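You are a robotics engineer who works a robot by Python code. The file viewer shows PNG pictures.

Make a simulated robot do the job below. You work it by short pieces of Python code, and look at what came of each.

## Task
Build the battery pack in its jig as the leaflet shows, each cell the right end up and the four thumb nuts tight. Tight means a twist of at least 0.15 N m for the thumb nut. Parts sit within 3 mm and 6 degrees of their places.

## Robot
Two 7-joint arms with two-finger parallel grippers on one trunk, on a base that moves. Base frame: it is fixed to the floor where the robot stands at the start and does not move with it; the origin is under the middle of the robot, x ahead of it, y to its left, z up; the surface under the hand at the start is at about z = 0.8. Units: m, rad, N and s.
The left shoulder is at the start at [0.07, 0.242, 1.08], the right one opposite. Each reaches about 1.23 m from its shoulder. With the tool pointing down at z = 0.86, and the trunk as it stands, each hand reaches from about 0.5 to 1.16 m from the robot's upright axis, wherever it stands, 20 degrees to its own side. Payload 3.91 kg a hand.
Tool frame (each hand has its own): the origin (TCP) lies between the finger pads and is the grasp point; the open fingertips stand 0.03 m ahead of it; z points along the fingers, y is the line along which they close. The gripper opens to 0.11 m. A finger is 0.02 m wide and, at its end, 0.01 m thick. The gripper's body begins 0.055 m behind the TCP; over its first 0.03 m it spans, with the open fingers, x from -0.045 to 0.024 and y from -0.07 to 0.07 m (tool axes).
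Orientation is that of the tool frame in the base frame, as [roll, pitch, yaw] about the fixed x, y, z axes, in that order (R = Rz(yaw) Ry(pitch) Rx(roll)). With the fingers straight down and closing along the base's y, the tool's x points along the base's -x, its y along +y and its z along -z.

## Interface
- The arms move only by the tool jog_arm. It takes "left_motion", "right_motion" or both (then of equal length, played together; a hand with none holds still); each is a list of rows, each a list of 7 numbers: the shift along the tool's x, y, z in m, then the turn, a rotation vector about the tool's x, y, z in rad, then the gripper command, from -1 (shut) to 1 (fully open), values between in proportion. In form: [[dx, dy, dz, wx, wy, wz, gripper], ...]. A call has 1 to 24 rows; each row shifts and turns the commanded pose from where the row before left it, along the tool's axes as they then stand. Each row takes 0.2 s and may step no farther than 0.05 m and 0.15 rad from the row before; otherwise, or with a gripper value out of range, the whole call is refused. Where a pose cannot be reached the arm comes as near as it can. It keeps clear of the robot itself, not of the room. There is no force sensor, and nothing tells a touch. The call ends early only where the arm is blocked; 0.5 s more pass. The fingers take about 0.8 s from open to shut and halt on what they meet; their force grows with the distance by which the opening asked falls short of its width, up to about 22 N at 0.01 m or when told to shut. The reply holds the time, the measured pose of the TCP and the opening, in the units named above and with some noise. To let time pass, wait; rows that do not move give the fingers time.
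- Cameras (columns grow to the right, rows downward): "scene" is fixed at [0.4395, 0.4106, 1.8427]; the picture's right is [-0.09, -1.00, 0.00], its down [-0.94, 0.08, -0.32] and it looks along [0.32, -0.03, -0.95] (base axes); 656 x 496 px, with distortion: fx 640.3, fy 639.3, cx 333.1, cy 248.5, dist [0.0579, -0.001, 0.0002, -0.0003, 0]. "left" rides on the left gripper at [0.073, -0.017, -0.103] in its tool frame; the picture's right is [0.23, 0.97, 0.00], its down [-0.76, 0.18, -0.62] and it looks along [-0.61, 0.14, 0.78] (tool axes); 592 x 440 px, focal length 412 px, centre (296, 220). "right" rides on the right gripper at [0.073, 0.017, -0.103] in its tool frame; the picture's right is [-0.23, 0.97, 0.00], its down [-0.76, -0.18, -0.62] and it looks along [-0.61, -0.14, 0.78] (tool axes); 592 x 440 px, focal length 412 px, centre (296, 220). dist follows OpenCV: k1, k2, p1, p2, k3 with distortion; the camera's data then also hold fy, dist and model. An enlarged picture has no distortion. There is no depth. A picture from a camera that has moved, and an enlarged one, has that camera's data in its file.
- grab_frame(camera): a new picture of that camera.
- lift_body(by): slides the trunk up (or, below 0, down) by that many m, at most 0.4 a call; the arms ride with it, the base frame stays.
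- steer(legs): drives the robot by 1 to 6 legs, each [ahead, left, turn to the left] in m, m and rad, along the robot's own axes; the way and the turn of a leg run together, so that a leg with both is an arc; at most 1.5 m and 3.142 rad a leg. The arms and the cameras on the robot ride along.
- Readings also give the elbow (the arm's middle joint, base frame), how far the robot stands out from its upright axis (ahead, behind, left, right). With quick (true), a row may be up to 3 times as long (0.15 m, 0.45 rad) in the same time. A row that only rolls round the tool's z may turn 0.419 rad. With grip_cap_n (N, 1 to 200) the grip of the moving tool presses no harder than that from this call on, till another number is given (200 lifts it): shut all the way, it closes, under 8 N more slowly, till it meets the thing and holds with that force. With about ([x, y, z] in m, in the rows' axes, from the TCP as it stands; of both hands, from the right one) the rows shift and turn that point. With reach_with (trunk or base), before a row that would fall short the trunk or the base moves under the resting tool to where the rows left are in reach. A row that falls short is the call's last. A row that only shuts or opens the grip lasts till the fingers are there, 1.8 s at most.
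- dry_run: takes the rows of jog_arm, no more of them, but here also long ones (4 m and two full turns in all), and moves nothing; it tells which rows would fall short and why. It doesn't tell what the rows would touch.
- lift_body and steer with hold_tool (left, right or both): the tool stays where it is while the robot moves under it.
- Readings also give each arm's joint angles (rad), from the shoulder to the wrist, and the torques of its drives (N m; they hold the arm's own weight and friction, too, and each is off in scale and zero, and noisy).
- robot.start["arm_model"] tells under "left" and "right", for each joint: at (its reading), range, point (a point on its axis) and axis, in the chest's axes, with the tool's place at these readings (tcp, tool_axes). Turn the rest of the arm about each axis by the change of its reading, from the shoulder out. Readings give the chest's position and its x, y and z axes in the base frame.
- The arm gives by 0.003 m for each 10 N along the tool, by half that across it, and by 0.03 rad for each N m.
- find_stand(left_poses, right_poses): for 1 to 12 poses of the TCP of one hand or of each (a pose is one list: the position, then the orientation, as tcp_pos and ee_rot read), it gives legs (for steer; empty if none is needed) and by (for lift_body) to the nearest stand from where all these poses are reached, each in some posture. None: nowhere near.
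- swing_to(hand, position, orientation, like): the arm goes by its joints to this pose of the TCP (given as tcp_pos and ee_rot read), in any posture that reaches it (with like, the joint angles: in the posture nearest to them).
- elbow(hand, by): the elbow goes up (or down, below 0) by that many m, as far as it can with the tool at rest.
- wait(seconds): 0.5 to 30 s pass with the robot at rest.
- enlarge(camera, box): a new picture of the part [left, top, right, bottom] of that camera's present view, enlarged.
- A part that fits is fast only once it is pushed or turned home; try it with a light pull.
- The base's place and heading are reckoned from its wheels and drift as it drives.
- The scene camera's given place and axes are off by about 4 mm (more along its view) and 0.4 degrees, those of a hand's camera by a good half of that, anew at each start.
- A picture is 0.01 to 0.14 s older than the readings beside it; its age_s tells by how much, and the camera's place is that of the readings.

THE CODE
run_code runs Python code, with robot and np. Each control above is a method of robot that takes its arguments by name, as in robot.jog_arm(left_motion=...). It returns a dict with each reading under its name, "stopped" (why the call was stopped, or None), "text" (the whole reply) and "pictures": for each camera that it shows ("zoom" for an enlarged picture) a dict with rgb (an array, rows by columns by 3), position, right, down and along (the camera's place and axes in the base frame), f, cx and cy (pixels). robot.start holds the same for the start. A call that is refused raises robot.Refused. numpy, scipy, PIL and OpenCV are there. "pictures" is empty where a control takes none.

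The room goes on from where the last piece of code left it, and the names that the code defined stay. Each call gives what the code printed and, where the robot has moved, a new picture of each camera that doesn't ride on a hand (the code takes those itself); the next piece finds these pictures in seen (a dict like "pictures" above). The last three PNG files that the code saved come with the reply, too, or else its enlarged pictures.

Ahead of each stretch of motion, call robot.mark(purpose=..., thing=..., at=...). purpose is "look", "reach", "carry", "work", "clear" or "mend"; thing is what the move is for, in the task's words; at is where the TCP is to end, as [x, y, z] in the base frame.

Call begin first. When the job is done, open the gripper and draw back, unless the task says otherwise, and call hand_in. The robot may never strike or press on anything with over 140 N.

Request:
begin()

```text
The code runs in /workdir/runs/start0.
time_s: 0.0
left_tcp_pos: [0.6462, 0.5467, 1.0564]
left_ee_rot: [-3.141, -0.002, -3.141]
left_grip_width: 0.1101
left_joint angles: [1.166, 1.297, -0.745, 1.906, 1.604, -2.011, 0.572]
left_joint torques: [27.41, 15.75, 17.1, -1.62, -0.45, -0.58, 0.12]
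left_elbow: [0.2383, 0.7572, 1.0386]
right_tcp_pos: [0.739, 0.0285, 1.0505]
right_ee_rot: [-3.138, 0.0, 3.142]
right_grip_width: 0.1101
right_joint angles: [1.538, 0.403, -1.211, 1.737, -1.55, 1.913, -1.812]
right_joint torques: [43.22, -4.59, 19.59, 2.28, 0.45, -0.3, -0.14]
right_elbow: [0.5809, -0.4226, 1.0778]
trunk travel left (down, up): [-0.525, 0.415]
robot x, y, heading: [0.0, 0.0007, 0.0]
stands out: [0.794, 0.27, 0.851, 0.506]
chest position: [0.01, 0.0043, 1.0793]
chest axes: [[1.0, 0.0, -0.0091], [0.0, 1.0, -0.0036], [0.0091, 0.0036, 1.0]]
at 0 s; pictures: scene
```

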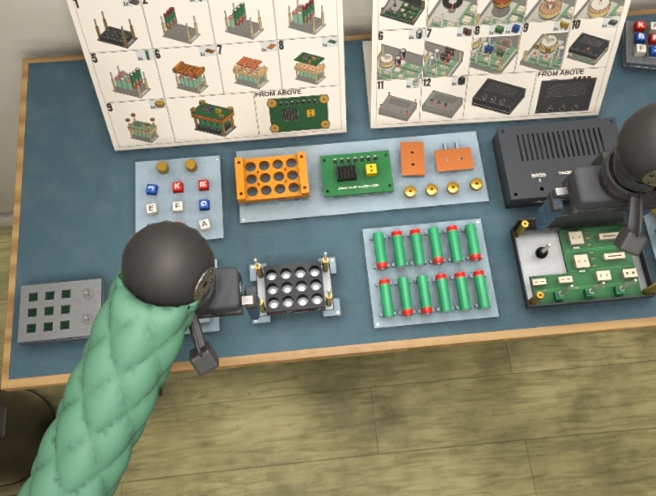

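```python
from PIL import Image
import json
print(robot.start.keys())
print(robot.start['text'] if 'text' in robot.start else '')
print(robot.start['arm_model'])
def save(p,name):
    Image.fromarray(np.asarray(p['rgb']).astype(np.uint8)).save(name)
r=robot.enlarge(camera='scene',box=[70,0,360,160])
p=r['pictures']['zoom']; print({k:v for k,v in p.items() if k!='rgb'}, p['rgb'].shape)
save(p,'a.png')
r=robot.grab_frame(camera='left'); save(r['pictures']['left'],'l.png'); print(r['text'])
r=robot.grab_frame(camera='right'); save(r['pictures']['right'],'r.png')
```

```text
dict_keys(['stopped', 'text', 'time_s', 'left_tcp_pos', 'left_ee_rot', 'left_grip_width', 'left_joint angles', 'left_joint torques', 'left_elbow', 'right_tcp_pos', 'right_ee_rot', 'right_grip_width', 'right_joint angles', 'right_joint torques', 'right_elbow', 'trunk travel left (down, up)', 'robot x, y, heading', 'stands out', 'chest position', 'chest axes', 'pictures', 'arm_model'])
time_s: 0.0
left_tcp_pos: [0.6462, 0.5467, 1.0564]
left_ee_rot: [-3.141, -0.002, -3.141]
left_grip_width: 0.1101
left_joint angles: [1.166, 1.297, -0.745, 1.906, 1.604, -2.011, 0.572]
left_joint torques: [27.41, 15.75, 17.1, -1.62, -0.45, -0.58, 0.12]
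left_elbow: [0.2383, 0.7572, 1.0386]
right_tcp_pos: [0.739, 0.0285, 1.0505]
right_ee_rot: [-3.138, 0.0, 3.142]
right_grip_width: 0.1101
right_joint angles: [1.538, 0.403, -1.211, 1.737, -1.55, 1.913, -1.812]
right_joint torques: [43.22, -4.59, 19.59, 2.28, 0.45, -0.3, -0.14]
right_elbow: [0.5809, -0.4226, 1.0778]
trunk travel left (down, up): [-0.525, 0.415]
robot x, y, heading: [0.0, 0.0007, 0.0]
stands out: [0.794, 0.27, 0.851, 0.506]
chest position: [0.01, 0.0043, 1.0793]
chest axes: [[1.0, 0.0, -0.0091], [0.0, 1.0, -0.0036], [0.0091, 0.0036, 1.0]]
{'left': {'at': [1.16623, 1.29608, -0.74508, 1.90625, 1.60431, -2.01114, 0.5716], 'range': [[-1.15192, 2.96706], [-0.40143, 2.56563], [-2.56563, 2.56563], [0.03491, 2.51327], [-2.86234, 2.86234], [-2.00713, 2.00713], [-3.00197, 3.00197]], 'point': [[0.0602, 0.152, 0.0018], [0.0602, 0.2386, 0.0022], [0.1008, 0.3948, -0.0142], [0.2284, 0.7525, -0.0367], [0.3683, 0.7053, 0.0346], [0.6242, 0.5383, 0.1825], [0.6251, 0.5387, 0.1275]], 'axis': [[0.0, -1.0, -0.0036], [0.3852, -0.0033, 0.9228], [-0.2503, -0.9629, 0.101], [0.3917, -0.1961, -0.899], [-0.7536, 0.4921, -0.4357], [-0.5407, -0.8411, -0.0147], [-0.0169, -0.0067, 0.9998]], 'slides': [False, False, False, False, False, False, False], 'tcp': [0.6274, 0.5396, -0.0074], 'tool_axes': [[-0.9999, -0.0002, -0.0169], [-0.0003, 1.0, 0.0067], [0.0169, 0.0067, -0.9998]]}, 'right': {'at': [1.53833, 0.40369, -1.21108, 1.73625, -1.55055, 1.91358, -1.81218], 'range': [[-1.15192, 2.96706], [-0.40143, 2.56563], [-2.56563, 2.56563], [0.03491, 2.51327], [-2.86234, 2.86234], [-2.00713, 2.00713], [-3.00197, 3.00197]], 'point': [[0.0602, -0.1597, 0.0007], [0.0602, -0.2464, 0.0004], [0.2093, -0.3101, -0.0033], [0.5713, -0.4269, 0.0009], [0.6423, -0.2903, 0.0573], [0.7167, 0.0195, 0.1745], [0.7177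, 0.0198, 0.1196]], 'axis': [[0.0, -1.0, -0.0036], [-0.0234, 0.0036, -0.9997], [0.9193, -0.3928, -0.023], [-0.1163, -0.327, 0.9378], [0.2193, 0.9125, 0.3454], [-0.9709, 0.2392, -0.0154], [0.0173, 0.0059, -0.9998]], 'slides': [False, False, False, False, False, False, False], 'tcp': [0.72, 0.0206, -0.0154], 'tool_axes': [[-0.9998, 0.0002, -0.0173], [0.0001, 1.0, 0.0059], [0.0173, 0.0059, -0.9998]]}}
{'position': array([0.4395, 0.4106, 1.8427]), 'right': array([-0.0881, -0.9961,  0.    ]), 'down': array([-0.9435,  0.0835, -0.3207]), 'along': array([ 0.3195, -0.0283, -0.9472]), 'f': 1462.7, 'cx': 594.5, 'cy': 573.7, 'age_s': 0.138} (502, 656, 3)
taken
at 0 s; pictures: a.png, l.png, r.png
```

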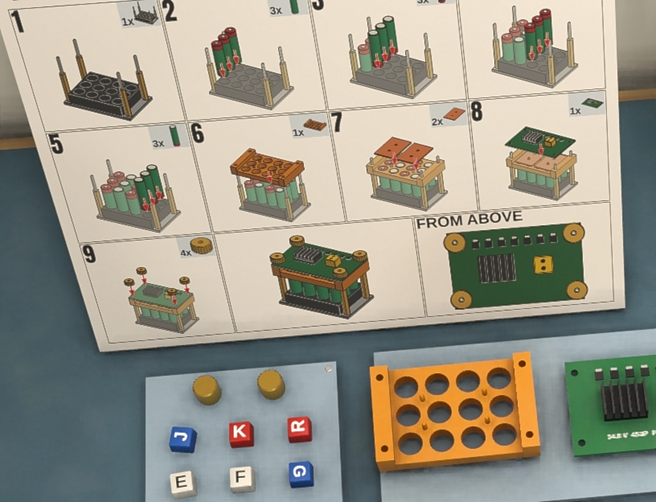

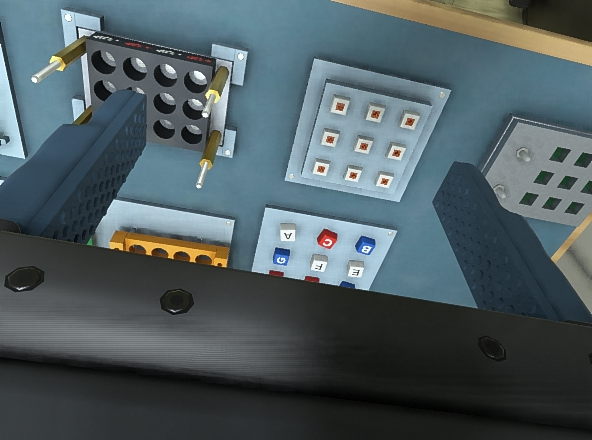

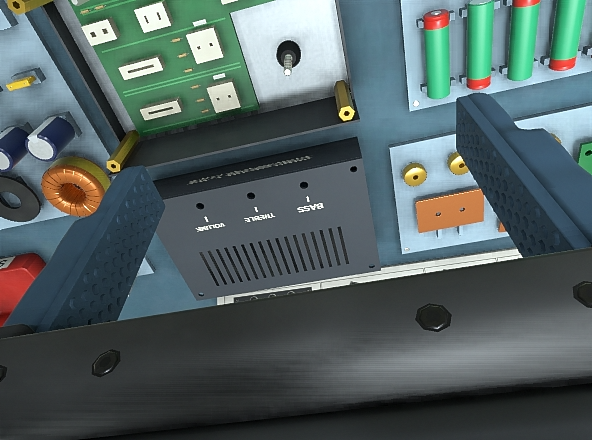

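```python
def zoom(cam,box,name=None):
    r=robot.enlarge(camera=cam,box=box); p=r['pictures']['zoom']
    if name: save(p,name)
    return p
zoom('scene',[75,0,175,70],'a.png');zoom('scene',[145,0,245,70],'b.png');zoom('scene',[240,0,340,70],'c.png')
```

```text
at 0 s; pictures: a.png, b.png, c.png
```

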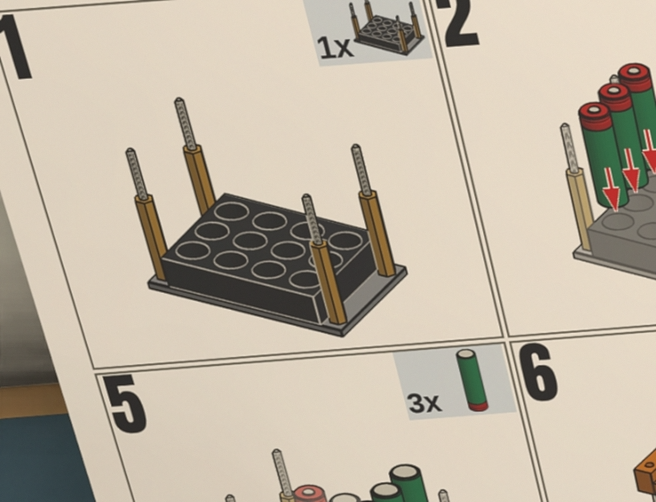

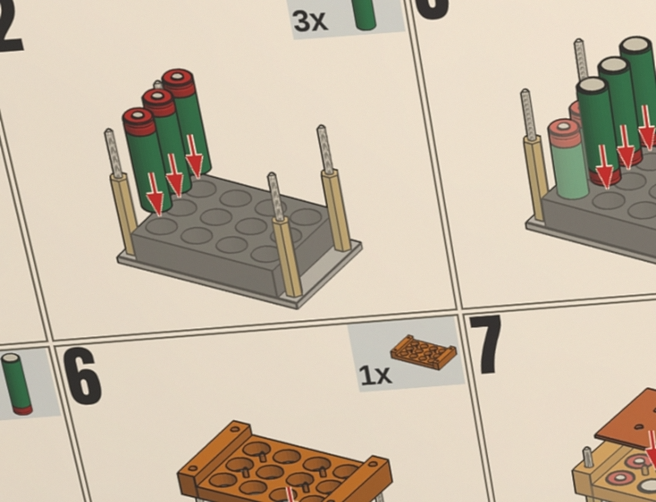

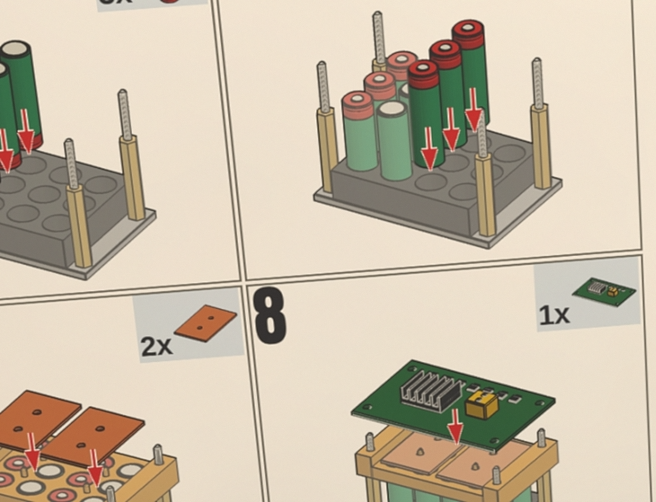

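```python
zoom('scene',[90,45,190,115],'a.png');zoom('scene',[160,35,260,105],'b.png');zoom('scene',[235,35,335,105],'c.png')
```

```text
at 0 s; pictures: a.png, b.png, c.png
```

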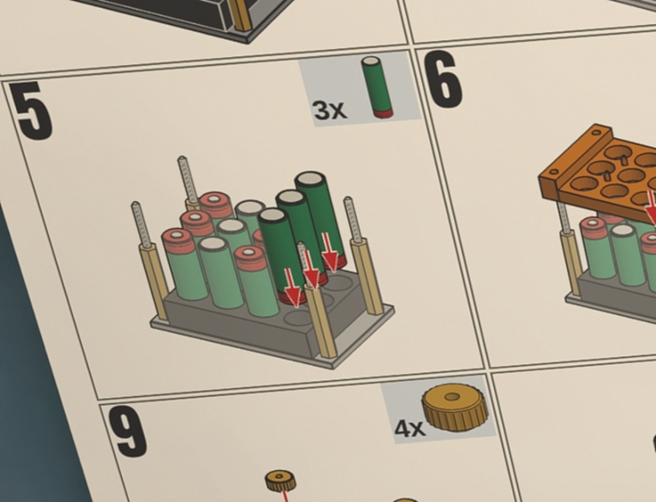

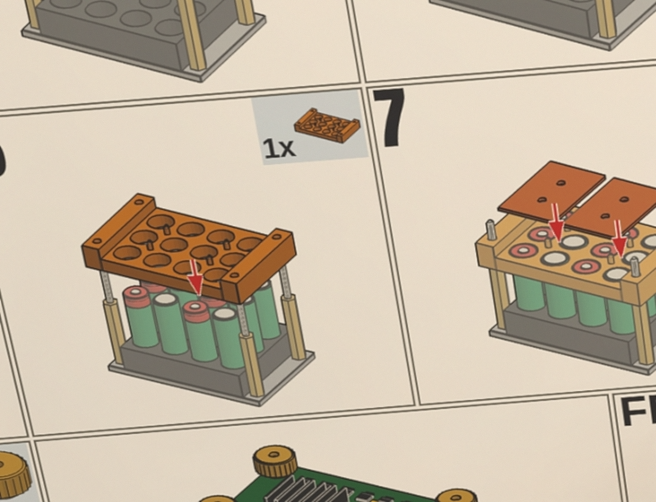

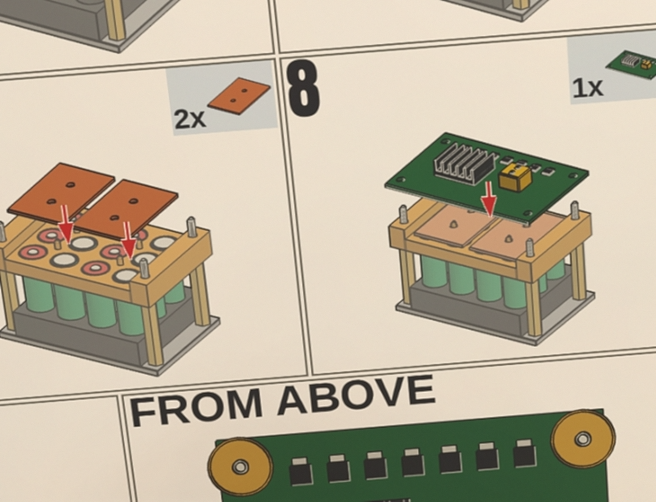

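```python
zoom('scene',[100,85,200,155],'a.png');zoom('scene',[165,80,265,150],'b.png');zoom('scene',[245,75,345,145],'c.png')
```

```text
at 0 s; pictures: a.png, b.png, c.png
```

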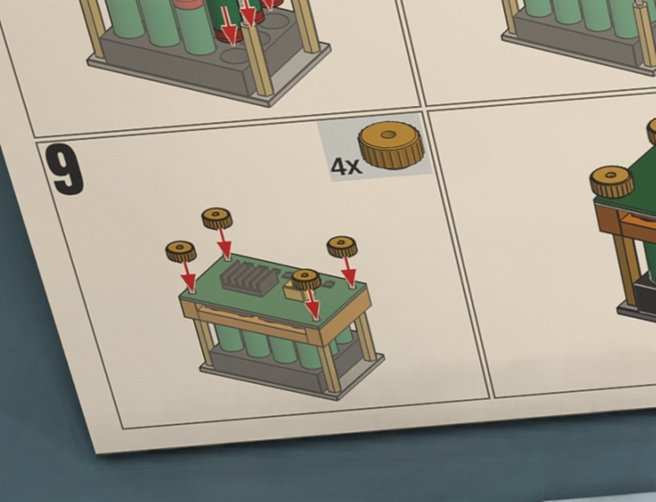

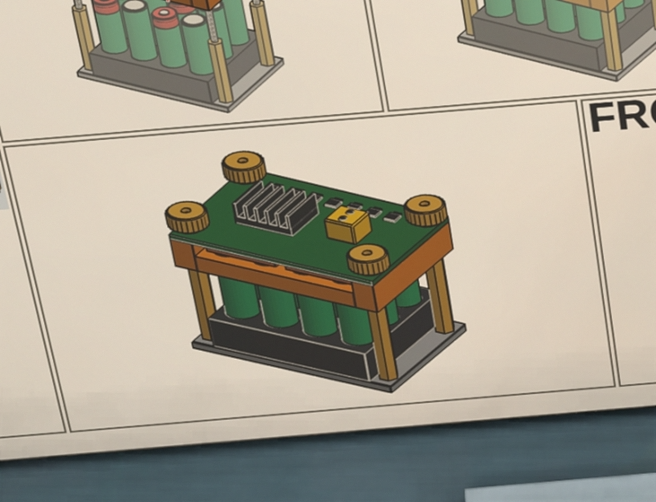

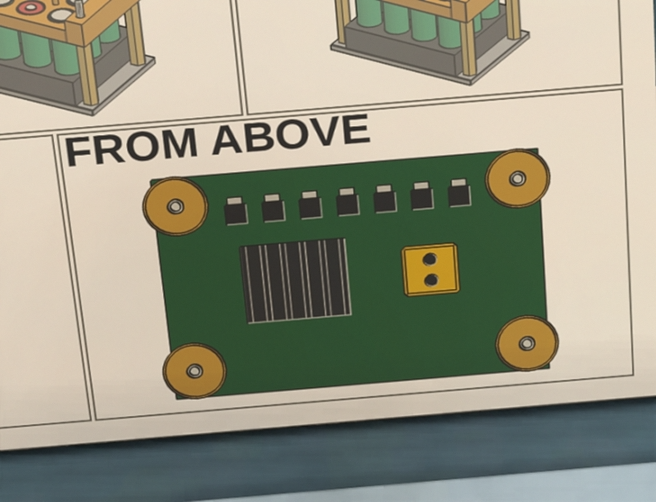

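```python
zoom('scene',[240,245,350,330],'a.png');zoom('scene',[355,210,505,335],'b.png');zoom('scene',[385,125,495,210],'c.png')
```

```text
at 0 s; pictures: a.png, b.png, c.png
```

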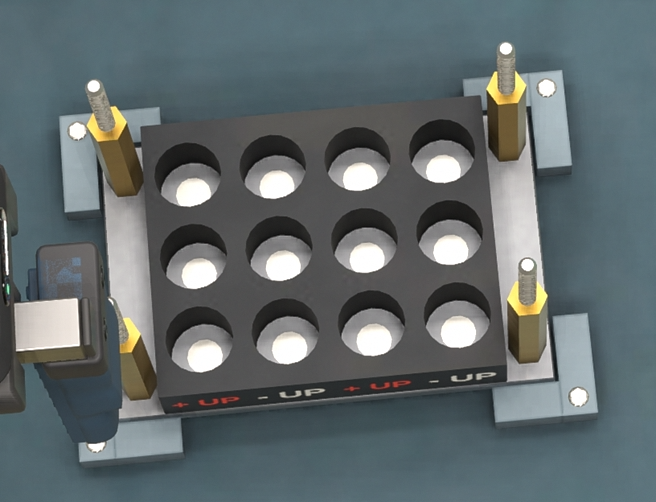

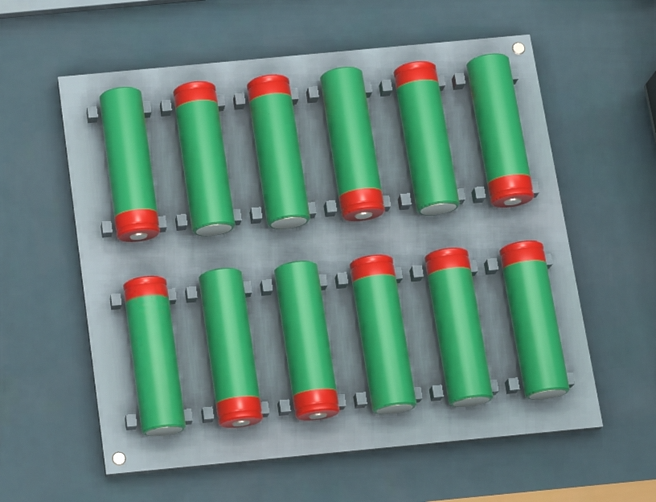

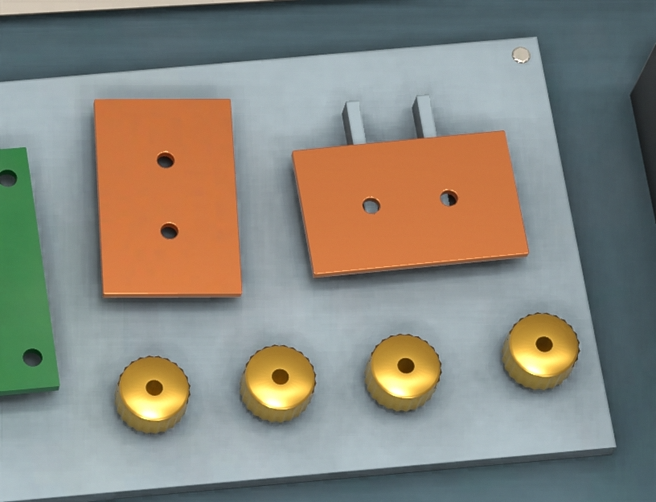

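```python
zoom('scene',[225,135,335,220],'a.png');zoom('scene',[305,130,415,215],'b.png');zoom('left',[20,0,280,200],'c.png')
```

```text
at 0 s; pictures: a.png, b.png, c.png
```

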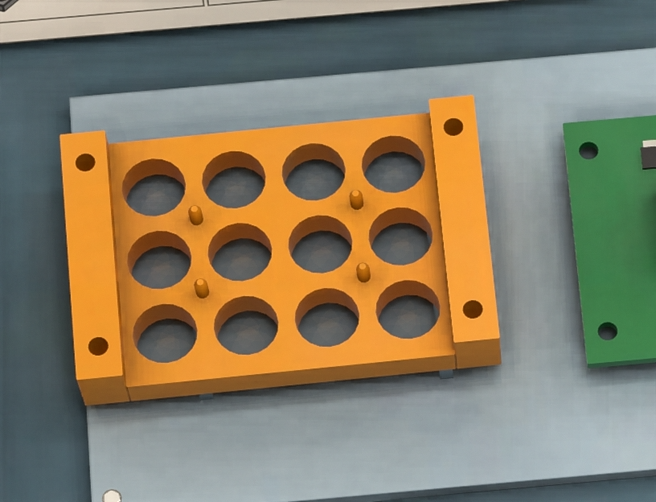

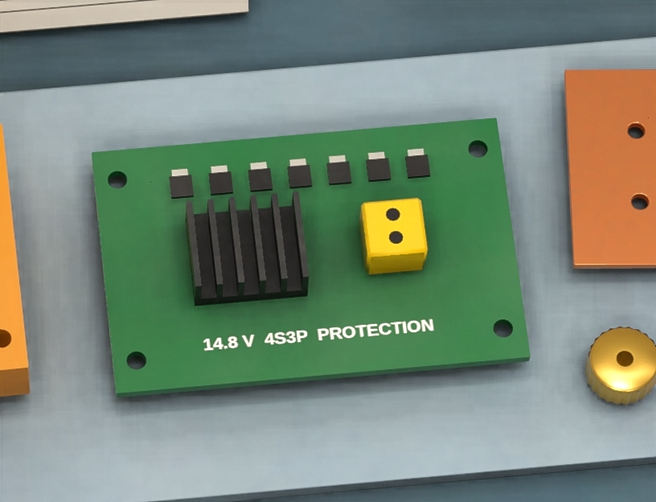

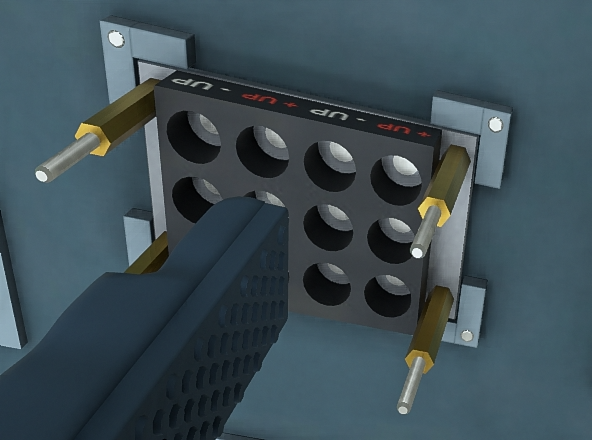

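```python
import cv2
from scipy.spatial.transform import Rotation as Rot
from scipy.optimize import least_squares
np.set_printoptions(precision=4,suppress=True,linewidth=160)
def ray(p,u,v):
    d=np.array(p['along'])+np.array(p['right'])*(u-p['cx'])/p['f']+np.array(p['down'])*(v-p['cy'])/p['f']
    return np.array(p['position'],float),d/np.linalg.norm(d)
def onz(p,u,v,z):
    o,d=ray(p,u,v); return o+d*(z-o[2])/d[2]
def proj(p,X):
    X=np.asarray(X,float)-np.array(p['position'])
    z=X@np.array(p['along'])
    return np.stack([p['cx']+p['f']*(X@np.array(p['right']))/z,p['cy']+p['f']*(X@np.array(p['down']))/z],-1)
def tri(*obs):
    A=np.zeros((3,3));b=np.zeros(3);rs=[]
    for p,u,v in obs:
        o,d=ray(p,u,v);M=np.eye(3)-np.outer(d,d);A+=M;b+=M@o;rs.append((o,M))
    X=np.linalg.solve(A,b)
    return X,[round(float(np.linalg.norm(M@(X-o))*1000),2) for o,M in rs]
Sj=zoom('scene',[240,245,350,330]);Sc=zoom('scene',[355,210,505,335]);Sp=zoom('scene',[385,125,495,210]);Ss=zoom('scene',[225,135,335,220]);Sb=zoom('scene',[305,130,415,215])
Lj=zoom('left',[20,0,280,200])
for nm,a,b in [('post FL top',(94,86),(404,409)),('post NR top',(527,264),(41,175)),('hole near L',(199,340),(396,180)),('hole near R',(457,315),(194,137)),('screw NR',(579,397),(117,38)),('screw FL',(77,131),(467,336)),('block NR top',(506,365),(157,81)),('block FL top',(141,126),(417,334)),('hex FL top',(107,123),(423,363)),('hex NR top',(527,297),(94,138))]:
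    print(nm,tri((Sj,*a),(Lj,*b)))
Rc=zoom('right',[392,0,592,150],'a.png');Rp=zoom('right',[380,130,580,280],'b.png')
print(Lj['position'],Rc['position'])
```

```text
post FL top (array([0.7427, 0.5015, 0.9224]), [0.06, 0.06])
post NR top (array([0.6917, 0.3962, 0.9127]), [3.21, 3.21])
hole near L (array([0.6892, 0.4839, 0.8702]), [2.59, 2.59])
hole near R (array([0.6955, 0.4153, 0.8536]), [3.64, 3.64])
screw NR (array([0.6766, 0.3835, 0.8295]), [4.45, 4.45])
screw FL (array([0.7531, 0.5137, 0.8529]), [0.11, 0.11])
block NR top (array([0.6819, 0.4029, 0.8481]), [3.6, 3.6])
block FL top (array([0.7502, 0.4957, 0.863 ]), [0.66, 0.66])
hex FL top (array([0.742 , 0.5021, 0.8944]), [0.91, 0.91])
hex NR top (array([0.6916, 0.3964, 0.881 ]), [3.44, 3.44])
[0.5733 0.5302 1.1597] [0.667  0.0456 1.1521]
at 0 s; pictures: a.png, b.png
```

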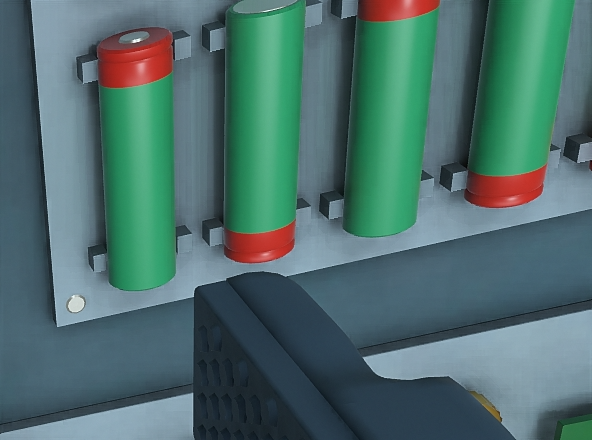

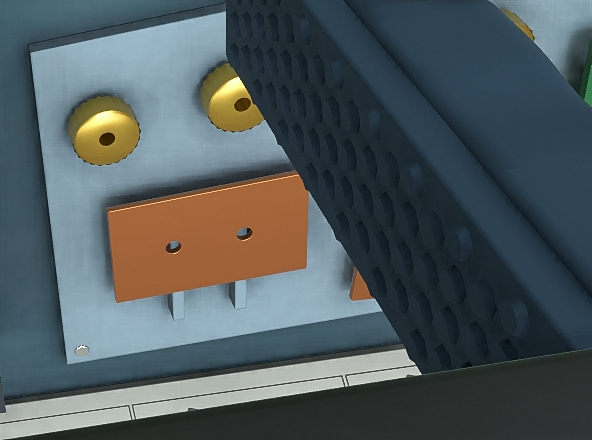

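```python
import time
rs=[robot.grab_frame(camera='right') for i in range(6)]
print(rs[0].keys())
for r in rs:
    p=r['pictures']['right']; print(p['position'],p['along'],p['right'],p['f'],p['cx'],p['cy'],r.get('right_tcp_pos'))
print({k:v for k,v in seen['scene'].items() if k!='rgb'} if 'seen' in globals() and seen else None)
print({k:v for k,v in Sj.items() if k!='rgb'});print({k:v for k,v in Lj.items() if k!='rgb'})
F1=zoom('right',[0,140,260,340],'a.png');F2=zoom('right',[392,80,592,270],'b.png');F3=zoom('left',[392,150,592,330],'c.png')
```

```text
dict_keys(['stopped', 'text', 'taken', 'pictures'])
[0.667  0.0456 1.1521] [ 0.6057 -0.1432 -0.7827] [ 0.2274  0.9738 -0.0022] 411.5 296.0 220.0 None
[0.667  0.0456 1.1521] [ 0.6057 -0.1432 -0.7827] [ 0.2274  0.9738 -0.0022] 411.5 296.0 220.0 None
[0.667  0.0456 1.1521] [ 0.6057 -0.1432 -0.7827] [ 0.2274  0.9738 -0.0022] 411.5 296.0 220.0 None
[0.667  0.0456 1.1521] [ 0.6057 -0.1432 -0.7827] [ 0.2274  0.9738 -0.0022] 411.5 296.0 220.0 None
[0.667  0.0456 1.1521] [ 0.6057 -0.1432 -0.7827] [ 0.2274  0.9738 -0.0022] 411.5 296.0 220.0 None
[0.667  0.0456 1.1521] [ 0.6057 -0.1432 -0.7827] [ 0.2274  0.9738 -0.0022] 411.5 296.0 220.0 None
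{'position': array([0.4395, 0.4106, 1.8427]), 'right': array([-0.0881, -0.9961,  0.    ]), 'down': array([-0.9435,  0.0835, -0.3207]), 'along': array([ 0.3195, -0.0283, -0.9472]), 'f': 640.3, 'cx': 333.1, 'cy': 248.5, 'fy': 639.3, 'dist': array([ 0.0579, -0.001 ,  0.0002, -0.0003,  0.    ]), 'model': 'radial', 'age_s': 0.138}
{'position': array([0.4395, 0.4106, 1.8427]), 'right': array([-0.0881, -0.9961,  0.    ]), 'down': array([-0.9435,  0.0835, -0.3207]), 'along': array([ 0.3195, -0.0283, -0.9472]), 'f': 3774.5, 'cx': 552.1, 'cy': 20.8, 'age_s': 0.138}
{'position': array([0.5733, 0.5302, 1.1597]), 'right': array([-0.2282,  0.9736,  0.0016]), 'down': array([0.7623, 0.1777, 0.6224]), 'along': array([ 0.6056,  0.1432, -0.7827]), 'f': 905.2, 'cx': 617.2, 'cy': 484.0, 'age_s': 0.132}
at 0 s; pictures: a.png, b.png, c.png
```

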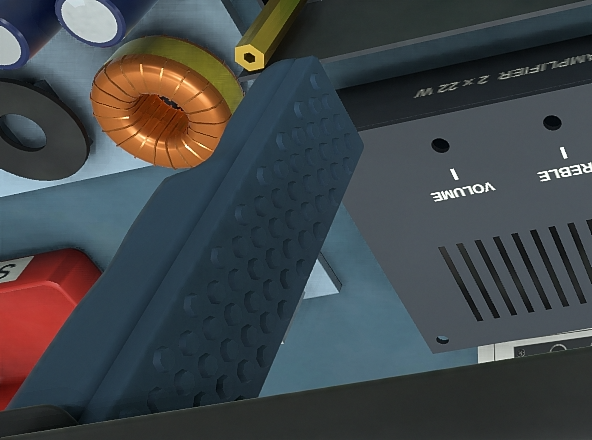

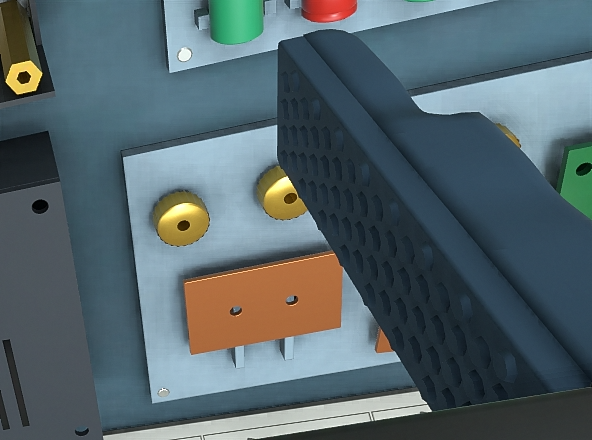

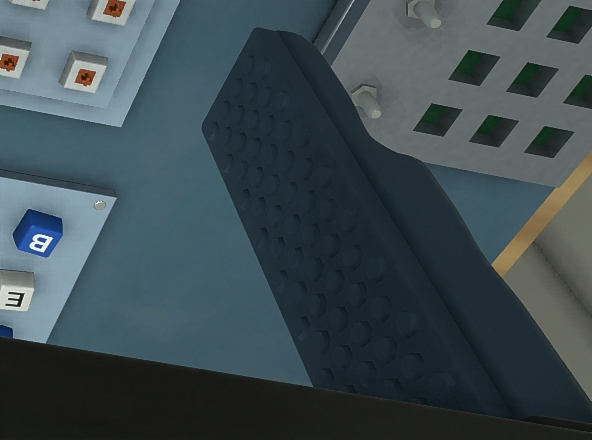

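```python
def RM(e): return Rot.from_euler('xyz',e).as_matrix()
st=robot.start
def toolcam(p,pos,R):
    q=dict(p); q['position']=R.T@(np.array(p['position'])-pos)
    for k in('right','down','along'): q[k]=R.T@np.array(p[k])
    return q
def onplane(p,u,v,n,c):
    o,d=ray(p,u,v); n=np.array(n,float); return o+d*(c-n@o)/(n@d)
Rr=RM(st['right_ee_rot']);pr=np.array(st['right_tcp_pos']);Rl=RM(st['left_ee_rot']);pl=np.array(st['left_tcp_pos'])
T1=toolcam(F1,pr,Rr);T2=toolcam(F2,pr,Rr);T3=toolcam(F3,pl,Rl)
print(T1['position'],T1['right'],T1['down'],T1['along']);print(T3['position'],T3['right'],T3['down'],T3['along'])
print('F1');
for uv in [(316,57),(364,145),(310,270),(256,398),(100,410),(200,240)]: print(uv,onplane(T1,*uv,[0,1,0],-0.055)*1000)
print('F2')
for uv in [(278,42),(278,160),(340,265),(430,410),(560,390),(420,210)]: print(uv,onplane(T2,*uv,[0,1,0],0.055)*1000)
print('side F2')
for uv in [(278,42),(304,36),(335,30),(360,42),(390,75),(420,110),(478,113),(520,150),(556,195),(590,220)]: print(uv,onplane(T2,*uv,[1,0,0],0.009)*1000)
print('F3')
for uv in [(255,28),(202,128),(255,255),(313,385),(480,410),(370,220)]: print(uv,onplane(T3,*uv,[0,1,0],0.055)*1000)
for nm,a,b in [('screw cell tray',(Sc,518,48),(F2,184,55)),('screw tray2',(Sp,521,55),(F2,164,392)),('nut4',(Sp,544,344),(F2,183,226)),('plate hole R',(Sp,449,198),(F2,236,311)),('plate hole L',(Sp,371,205),(F2,292,300)),('tray2 corner',(Sp,615,447),(F2,122,155)),('cell button',(Sc,513,201),(Rc,135,38))]:
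    print(nm,tri(a,b))
```

```text
[ 0.072   0.0168 -0.1017] [-0.2278  0.9737 -0.0013] [-0.7624 -0.1791 -0.6219] [-0.6056 -0.1406  0.7832]
[ 0.0731 -0.0165 -0.1031] [ 0.2276  0.9737 -0.0017] [-0.7612  0.1769 -0.624 ] [-0.6072  0.1433  0.7814]
F1
(316, 57) [  8.7319 -55.      28.3664]
(364, 145) [-10.0998 -55.      28.6048]
(310, 270) [ -9.6838 -55.      -3.5967]
(256, 398) [ -9.5991 -55.     -27.3558]
(100, 410) [ 10.8885 -55.     -44.3087]
(200, 240) [ 10.6395 -55.     -18.5202]
F2
(278, 42) [10.643  55.     24.9138]
(278, 160) [-7.7773 55.     24.4081]
(340, 265) [-8.734 55.    -1.5  ]
(430, 410) [ -8.8269  55.     -28.2166]
(560, 390) [ 11.4992  55.     -46.749 ]
(420, 210) [ 11.9416  55.     -20.8688]
side F2
(278, 42) [ 9.     56.024  28.3035]
(304, 36) [ 9.     59.6177 28.4323]
(335, 30) [ 9.     63.7535 28.2301]
(360, 42) [ 9.     65.2592 23.0706]
(390, 75) [ 9.     65.0906 12.4394]
(420, 110) [ 9.     64.7614  2.6451]
(478, 113) [ 9.     69.8505 -0.5386]
(520, 150) [ 9.     70.1127 -9.5677]
(556, 195) [  9.      69.2069 -18.6348]
(590, 220) [  9.      69.8154 -23.5447]
F3
(255, 28) [13.3556 55.     23.145 ]
(202, 128) [-4.7078 55.     22.7708]
(255, 255) [-5.2421 55.     -5.2467]
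(313, 385) [ -5.0882  55.     -27.3464]
(480, 410) [ 13.3543  55.     -44.9915]
(370, 220) [ 13.5767  55.     -18.9841]
screw cell tray (array([0.831, 0.119, 0.788]), [8.55, 8.55])
screw tray2 (array([0.9927, 0.101 , 0.8077]), [9.7, 9.7])
nut4 (array([0.8952, 0.1124, 0.8111]), [9.58, 9.58])
plate hole R (array([0.9442, 0.1332, 0.8135]), [9.68, 9.68])
plate hole L (array([0.9446, 0.1573, 0.8123]), [9.49, 9.49])
tray2 corner (array([0.8677, 0.0921, 0.7917]), [8.95, 8.95])
cell button (array([0.7584, 0.136 , 0.7918]), [6.78, 6.78])
at 0 s; pictures: none, as the robot has not moved
```

```python
import pickle
SZ={'scene':(656,496),'left':(592,440),'right':(592,440)}
def mosaic(cam,k=3,box=None):
    W,H=SZ[cam]
    if box is None: box=[0,0,W,H]
    tw,th=W/k,H/k
    bw,bh=box[2]-box[0],box[3]-box[1]
    nx=max(1,int(np.ceil((bw-tw)/(tw-3)-1e-6))+1);ny=max(1,int(np.ceil((bh-th)/(th-3)-1e-6))+1)
    xs=np.linspace(box[0],max(box[0],box[2]-tw),nx);ys=np.linspace(box[1],max(box[1],box[3]-th),ny)
    ts=[]
    for y in ys:
        for x in xs:
            x=min(x,W-tw);y=min(y,H-th)
            ts.append(zoom(cam,[float(x),float(y),float(x+tw),float(y+th)]))
    f=ts[0]['f']
    x0=min(-t['cx']*f/t['f'] for t in ts);y0=min(-t['cy']*f/t['f'] for t in ts)
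    x1=max((t['rgb'].shape[1]-t['cx'])*f/t['f'] for t in ts);y1=max((t['rgb'].shape[0]-t['cy'])*f/t['f'] for t in ts)
    Wc,Hc=int(round(x1-x0)),int(round(y1-y0))
    acc=np.zeros((Hc,Wc,3),np.float32);wt=np.zeros((Hc,Wc),np.float32)
    for t in ts:
        s=f/t['f'];M=np.array([[s,0,(0.5-t['cx'])*s-x0-0.5],[0,s,(0.5-t['cy'])*s-y0-0.5]])
        im=cv2.warpAffine(t['rgb'].astype(np.float32),M,(Wc,Hc),flags=cv2.INTER_LINEAR);w=cv2.warpAffine(np.ones(t['rgb'].shape[:2],np.float32),M,(Wc,Hc),flags=cv2.INTER_LINEAR)
        acc+=im;wt+=w
    p={'rgb':np.clip(acc/np.maximum(wt,1e-3)[...,None],0,255).astype(np.uint8),'f':f,'cx':-x0-0.5,'cy':-y0-0.5,'cam':cam}
    for kk in('position','right','down','along'): p[kk]=np.mean([t[kk] for t in ts],0)
    p['pos_sd']=np.std([t['position'] for t in ts],0);p['n']=len(ts)
    return p
def crop(p,box,name=None,s=1):
    q=dict(p);x0,y0,x1,y1=[int(b) for b in box];x0=max(x0,0);y0=max(y0,0)
    im=p['rgb'][y0:y1,x0:x1]
    if s!=1: im=cv2.resize(im,None,fx=s,fy=s,interpolation=cv2.INTER_CUBIC if s>1 else cv2.INTER_AREA)
    q['rgb']=im;q['f']=p['f']*s;q['cx']=(p['cx']-x0+0.5)*s-0.5;q['cy']=(p['cy']-y0+0.5)*s-0.5
    if name: save(q,name)
    return q
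V={}
V['L0']=mosaic('left',4,[0,0,592,330]);V['R0']=mosaic('right',4,[0,0,592,330]);V['S0']=mosaic('scene',5,[120,120,530,340])
for k in V: print(k,V[k]['rgb'].shape,V[k]['f'],V[k]['cx'],V[k]['cy'],V[k]['pos_sd'],V[k]['n'])
zoom('scene',[150,240,290,385],'a.png');zoom('scene',[520,120,656,265],'b.png');save(V['S0'],'c.png')
```

```text
L0 (1320, 2368, 3) 1645.8 1183.5 879.5 [0. 0. 0.] 20
R0 (1320, 2368, 3) 1645.8 1183.5 879.5 [0. 0. 0.] 20
S0 (1115, 2056, 3) 3230.5 1067.338901778809 650.1967110806004 [0. 0. 0.] 12
at 0 s; pictures: a.png, b.png
```

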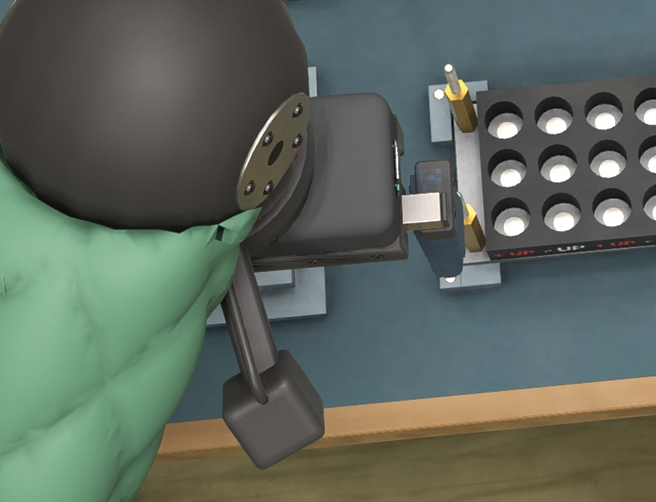

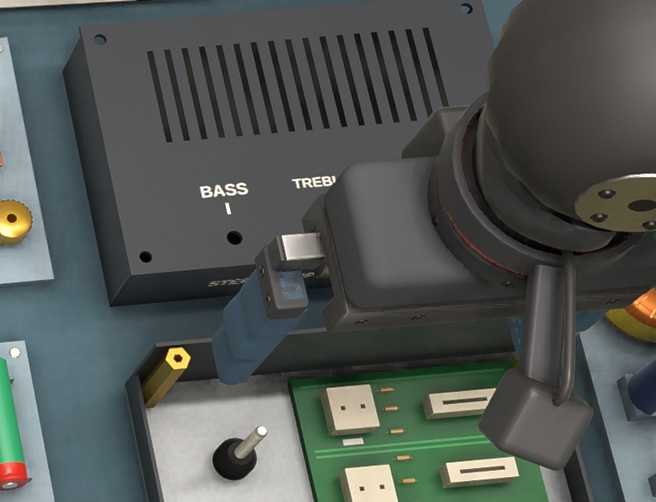

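```python
A=crop(V['L0'],[100,0,1060,800],'a.png');B=crop(V['S0'],[600,640,1180,1060],'b.png',2)
```

```text
at 0 s; pictures: a.png, b.png
```

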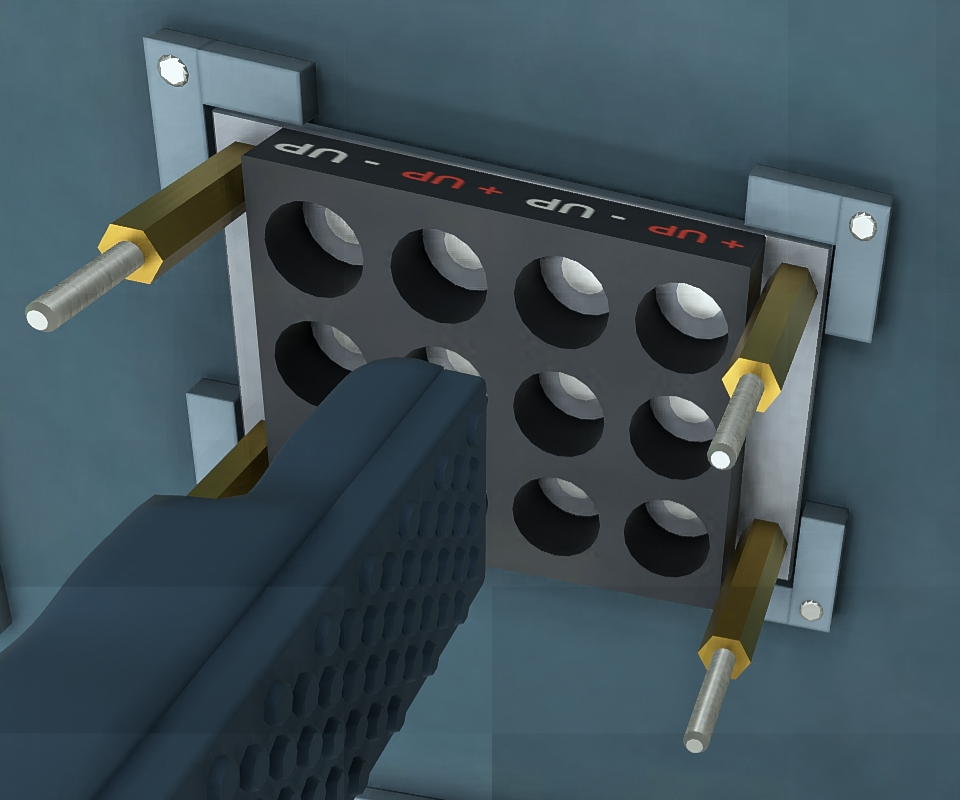

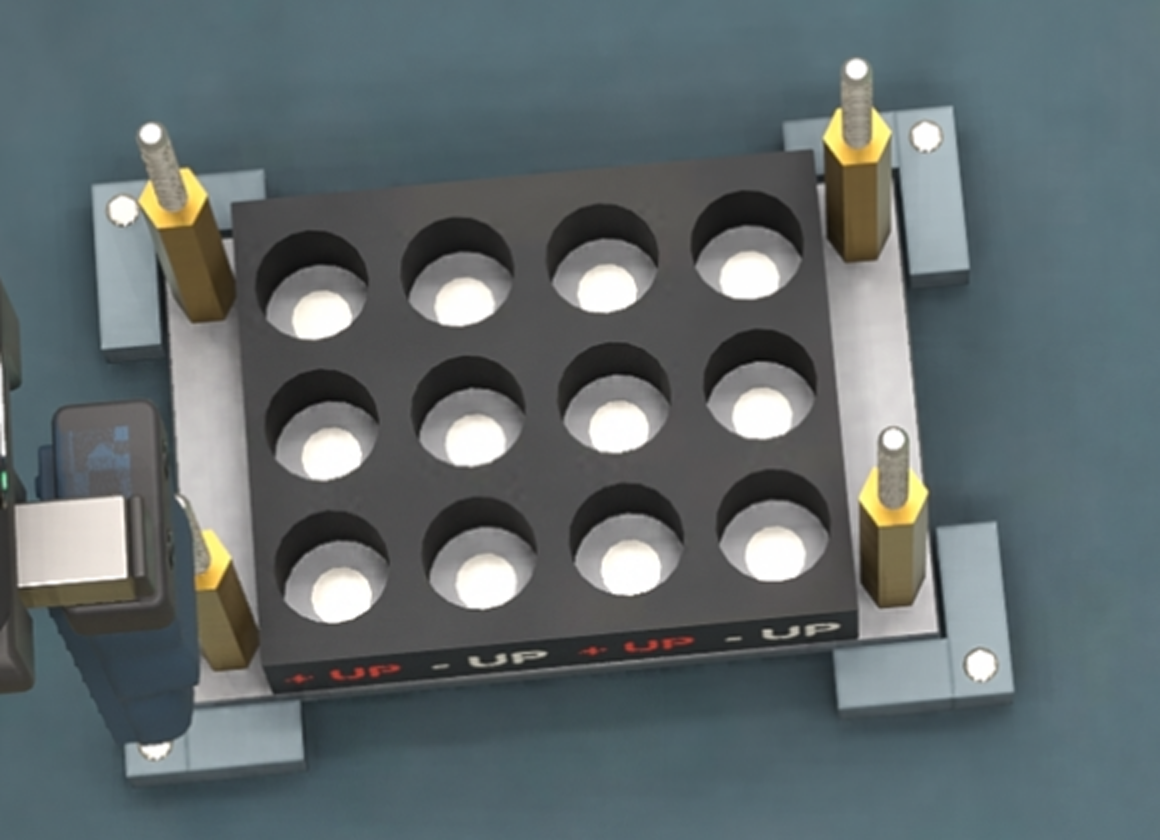

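```python
def pert(p,d):
    q=dict(p);R=Rot.from_rotvec(d[3:]).as_matrix();q['position']=np.array(p['position'])+d[:3]
    for k in('right','down','along'): q[k]=R@np.array(p[k])
    return q
def jigpts(x):
    cx,cy,zt,yaw,pit,pu,pv,hp,hh,hb,bu,bv,su,sv,hs=x
    R=Rot.from_euler('z',yaw).as_matrix();P={}
    for n,(a,b) in dict(FL=(1,1),FR=(1,-1),NL=(-1,1),NR=(-1,-1)).items():
        P['top'+n]=[a*pu,b*pv,hp];P['hex'+n]=[a*pu,b*pv,hh];P['blk'+n]=[a*bu,b*bv,0];P['bot'+n]=[a*bu,b*bv,hb];P['scr'+n]=[a*su,b*sv,hs]
    for c in range(4):
        for r in range(3): P['h%d%d'%(c,r)]=[(r-1)*pit,(1.5-c)*pit,0]
    return {k:R@np.array(v)+[cx,cy,zt] for k,v in P.items()}
oA=dict(topNR=(37,319),topNL=(720,459),topFL=(694,745),hexNR=(129,254),hexNL=(751,385),hexFL=(724,657),blkNR=(243,153),blkNL=(751,264),botNR=(284,127),botNL=(766,235),scrNR=(173,70),scrNL=(862,226),scrFL=(811,610),h30=(314,249),h20=(439,275),h10=(561,302),h00=(681,328),h11=(559,414),h12=(556,516),h02=(667,538))
oB=dict(topFL=(150,133),topFR=(856,68),topNR=(893,438),hexFL=(174,198),hexFR=(857,135),hexNR=(894,496),blkFL=(232,203),blkFR=(813,150),blkNL=(263,663),blkNR=(857,609),botNL=(274,693),botNR=(858,638),scrFL=(123,210),scrFR=(926,136),scrNR=(981,664),h02=(312,284),h12=(457,271),h22=(602,258),h32=(747,245),h01=(322,424),h11=(468,411),h21=(614,397),h31=(760,384),h00=(332,566),h10=(479,552),h20=(626,539),h30=(773,525))
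def res(x):
    P=jigpts(x[:15]);a=pert(A,x[15:21]);b=pert(B,x[21:27]);r=[]
    for k,v in oA.items(): r+=list((proj(a,P[k])-v)/1.0)
    for k,v in oB.items(): r+=list((proj(b,P[k])-v)/1.0)
    r+=list(x[15:18]/0.002)+list(x[18:21]/0.004)+list(x[21:24]/0.005)+list(x[24:27]/0.007)
    return np.array(r)
x0=np.r_[0.73,0.45,0.82,0,0.024,0.026,0.054,0.07,0.04,-0.015,0.038,0.048,0.045,0.07,-0.012,np.zeros(12)]
s=least_squares(res,x0,x_scale=0.001);print(s.x[:15]*1000,s.x[15:]*1000,np.std(s.fun));print(np.sqrt(np.diag(np.linalg.inv(s.jac.T@s.jac)))[:15]*1000)
J0=s.x.copy()
```

```text
[731.0379 442.4043 830.086   10.575   23.7884  29.7141  54.5286  67.0486  34.2059 -20.0543  38.9744  47.8734  45.5524  67.4241 -18.5223] [-0.3813  0.0434 -0.0655 -3.7342  2.3302 -0.4593  2.3829 -0.2712  0.4093 -7.3389 -6.6912  0.7768] 0.5699005459170754
[2.441  2.0809 3.8406 3.5394 0.185  0.2351 0.4216 0.6448 0.3872 0.3937 0.3064 0.3727 0.3596 0.5264 0.3037]
at 0 s; pictures: none, as the robot has not moved
```

```python
dS=J0[21:27]
Sc2=pert(Sc,dS)
ends={'F1':((121,97),(138,229)),'F2':((194,91),(214,223)),'F3':((268,84),(289,215)),'F4':((341,77),(363,208)),'F5':((415,70),(437,202)),'F6':((488,64),(512,195)),
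'N1':((145,285),(164,424)),'N2':((221,277),(240,416)),'N3':((296,270),(317,409)),'N4':((372,263),(393,402)),'N5':((446,257),(469,395)),'N6':((521,249),(546,387))}
for k,(a,b) in ends.items():
    a=onz(Sc2,*a,0.813);b=onz(Sc2,*b,0.813);print(k,a,b,np.linalg.norm(a-b))
crop(V['R0'],[1560,0,2368,520],'a.png')
# clearance model (mm), jig frame: u far, v left, h above block top
def boxpts(x,y,z,st=1.5):
    g=[np.linspace(a,b,max(2,int(abs(b-a)/st)+1)) for a,b in(x,y,z)]
    P=np.stack(np.meshgrid(*g,indexing='ij'),-1);m=np.zeros(P.shape[:3],bool);m[[0,-1]]=True;m[:,[0,-1]]=True;m[:,:,[0,-1]]=True
    return P[m]
def handpts(w):
    h=w/2;L=[]
    for sg in(1,-1):
        L+= [boxpts((-10,10),(sg*h,sg*(h+10)),(2,30)),boxpts((-11,11),(sg*h,sg*(h+16)),(-55,2),2)]
    return np.vstack(L),boxpts((-45,24),(-70,70),(-85,-55),3)
def cyl_d(P,c,r,top):
    dr=np.hypot(P[:,0]-c[0],P[:,1]-c[1])-r;dz=P[:,2]-top
    return np.where((dr>0)&(dz>0),np.hypot(dr,dz),np.maximum(dr,dz)).min()
def clear(c,r,filled,az,al=40,e=16,s0=6,lift=0,w=22):
    al=np.radians(al);az=np.radians(az)
    s=np.array([np.sin(az),-np.cos(az),0]);h=np.array([0,0,1.])  # az 0 = hand on the right, 90 = far
    z=-np.sin(al)*s-np.cos(al)*h;x=-np.cos(al)*s+np.sin(al)*h;y=np.cross(z,x);R=np.stack([x,y,z],1)
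    fc=np.array([(r-1)*24,(1.5-c)*24,45.5-e+lift])-s0*s;tcp=fc-10*x-30*z
    out=[]
    for P in HP:
        P=P@R.T+tcp;d=[]
        for a in(1,-1):
            for b in(1,-1): d+=[cyl_d(P,(30*a,55*b),2.2,67.6),cyl_d(P,(30*a,55*b),5.8,34.5)]
        for cc,rr in filled: d.append(cyl_d(P,((rr-1)*24,(1.5-cc)*24),9.2,45.5))
        out.append(min(d))
    return out
HP=handpts(22)
for lift in(0,8):
  filled=[];print('lift',lift)
  for c in range(4):
    for r in range(3):
        print(c,r,' '.join('%d:%.1f/%.0f'%(az,*clear(c,r,filled,az,lift=lift)) for az in(-30,-15,0,10,20,30,38,45,52,60,75)))
        filled.append((c,r))
```

```text
F1 [0.8166 0.293  0.813 ] [0.7571 0.2924 0.813 ] 0.05950207046239409
F2 [0.8166 0.2615 0.813 ] [0.757  0.2602 0.813 ] 0.05968197637488525
F3 [0.8171 0.2294 0.813 ] [0.7578 0.2282 0.813 ] 0.05935376765742636
F4 [0.8176 0.1977 0.813 ] [0.7582 0.1966 0.813 ] 0.05946412414353211
F5 [0.8181 0.1655 0.813 ] [0.7582 0.1651 0.813 ] 0.059973060271680326
F6 [0.8182 0.1338 0.813 ] [0.7585 0.133  0.813 ] 0.059669916722861406
N1 [0.7324 0.2922 0.813 ] [0.6729 0.2912 0.813 ] 0.05959284719404252
N2 [0.7332 0.2601 0.813 ] [0.6735 0.2597 0.813 ] 0.05967331828357771
N3 [0.7335 0.2285 0.813 ] [0.6737 0.2278 0.813 ] 0.05981918195373403
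N4 [0.7339 0.1963 0.813 ] [0.674  0.1962 0.813 ] 0.05988775050788242
N5 [0.7338 0.165  0.813 ] [0.6742 0.1645 0.813 ] 0.05959993366262522
N6 [0.7346 0.133  0.813 ] [0.6748 0.1323 0.813 ] 0.05976178792235225
lift 0
0 0 -30:1.7/-1 -15:5.0/-1 0:8.1/-2 10:10.3/-2 20:11.4/-2 30:9.2/2 38:7.5/4 45:6.0/2 52:4.6/0 60:2.9/-2 75:-1.0/3
0 1 -30:-9.0/-1 -15:-7.0/-1 0:-6.2/-2 10:-6.6/-2 20:-6.5/-1 30:-3.2/-1 38:-0.4/-1 45:1.8/-1 52:3.7/0 60:2.3/5 75:-1.3/19
0 2 -30:-9.0/2 -15:-7.0/-1 0:-6.2/-2 10:-6.6/-1 20:-6.5/-1 30:-3.2/-1 38:-0.5/2 45:-2.6/6 52:-4.6/12 60:-5.3/19 75:-5.2/35
1 0 -30:4.3/11 -15:8.2/8 0:9.0/8 10:5.9/2 20:3.6/-1 30:2.9/-1 38:3.5/-1 45:1.8/-2 52:-0.4/-1 60:-3.2/-1 75:-7.0/6
1 1 -30:-9.0/4 -15:-7.0/4 0:-6.2/8 10:-6.6/5 20:-6.5/4 30:-3.2/4 38:-0.4/5 45:1.8/7 52:-0.4/9 60:-3.2/12 75:-7.0/21
1 2 -30:-9.0/-1 -15:-7.0/1 0:-6.2/8 10:-6.6/8 20:-6.5/9 30:-3.2/11 38:-0.4/14 45:1.8/17 52:-0.4/21 60:-3.2/26 75:-7.0/36
2 0 -30:-1.4/25 -15:3.5/23 0:2.8/23 10:-1.8/17 20:-1.5/13 30:-1.9/9 38:2.0/7 45:1.8/7 52:-0.4/6 60:-3.2/7 75:-7.0/10
2 1 -30:-9.0/17 -15:-7.0/19 0:-6.2/23 10:-6.6/20 20:-6.5/18 30:-3.2/17 38:-0.4/17 45:-0.4/17 52:-1.7/18 60:-3.2/20 75:-7.0/25
2 2 -30:-9.0/9 -15:-7.0/15 0:-6.2/23 10:-6.6/23 20:-6.5/23 30:-3.2/25 38:-1.4/26 45:-1.4/28 52:-0.4/31 60:-3.2/33 75:-7.0/40
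3 0 -30:0.9/38 -15:4.3/38 0:-0.8/38 10:-4.0/33 20:-5.1/27 30:-5.4/23 38:-5.4/20 45:-5.7/17 52:-5.1/16 60:-5.5/14 75:-7.0/14
3 1 -30:-9.0/30 -15:-7.0/34 0:-6.2/38 10:-6.6/35 20:-6.5/32 30:-3.2/30 38:-1.3/29 45:1.0/28 52:-0.4/28 60:-3.2/28 75:-7.0/29
3 2 -30:-9.0/23 -15:-7.0/30 0:-6.2/38 10:-6.6/38 20:-6.5/38 30:-3.2/38 38:-1.8/39 45:-4.0/39 52:-5.5/40 60:-4.9/41 75:-7.0/44
lift 8
0 0 -30:3.4/4 -15:5.8/-0 0:8.7/-0 10:10.7/0 20:11.8/3 30:9.7/8 38:8.1/9 45:6.7/7 52:5.5/4 60:4.2/-0 75:1.7/9
0 1 -30:-9.0/1 -15:-7.0/2 0:-6.2/-0 10:-6.5/2 20:-6.5/2 30:-3.2/1 38:-0.4/-0 45:1.8/2 52:3.7/6 60:2.3/11 75:-1.3/25
0 2 -30:-9.0/8 -15:-7.0/2 0:-6.2/-0 10:-6.5/-0 20:-6.5/1 30:-3.2/4 38:-0.4/8 45:0.9/13 52:-1.0/18 60:-1.9/25 75:-3.9/41
1 0 -30:5.6/17 -15:8.6/14 0:9.0/14 10:5.9/8 20:3.6/4 30:2.9/2 38:3.5/2 45:1.8/2 52:-0.4/3 60:-3.2/5 75:-7.0/12
1 1 -30:-9.0/10 -15:-7.0/10 0:-6.2/14 10:-6.5/11 20:-6.5/10 30:-3.2/10 38:-0.4/11 45:1.8/13 52:-0.4/15 60:-3.2/19 75:-7.0/27
1 2 -30:-9.0/2 -15:-7.0/6 0:-6.2/14 10:-6.5/14 20:-6.5/15 30:-3.2/17 38:-0.4/20 45:1.8/24 52:-0.4/27 60:-3.2/32 75:-7.0/42
2 0 -30:-1.4/31 -15:3.5/29 0:2.8/29 10:-1.8/23 20:-1.5/19 30:-1.9/15 38:2.0/14 45:1.8/13 52:-0.4/12 60:-3.2/13 75:-7.0/16
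2 1 -30:-9.0/23 -15:-7.0/25 0:-6.2/29 10:-6.5/26 20:-6.5/24 30:-3.2/23 38:-0.4/23 45:1.8/24 52:-0.4/24 60:-3.2/26 75:-7.0/31
2 2 -30:-9.0/15 -15:-7.0/21 0:-6.2/29 10:-6.5/29 20:-6.5/29 30:-3.2/31 38:-1.4/33 45:-1.4/34 52:-0.4/37 60:-3.2/40 75:-7.0/46
3 0 -30:1.2/44 -15:4.5/44 0:-0.3/44 10:-2.7/39 20:-3.9/33 30:-5.1/29 38:-5.4/26 45:-5.7/24 52:-5.1/22 60:-5.5/21 75:-7.0/20
3 1 -30:-9.0/36 -15:-7.0/40 0:-6.2/44 10:-6.5/41 20:-6.5/39 30:-3.2/36 38:-1.2/35 45:1.0/34 52:-0.4/34 60:-3.2/34 75:-7.0/35
3 2 -30:-9.0/29 -15:-7.0/36 0:-6.2/44 10:-6.5/44 20:-6.5/44 30:-3.2/44 38:-1.1/45 45:-2.7/45 52:-3.7/46 60:-4.2/47 75:-7.0/50
at 0 s; pictures: a.png
```

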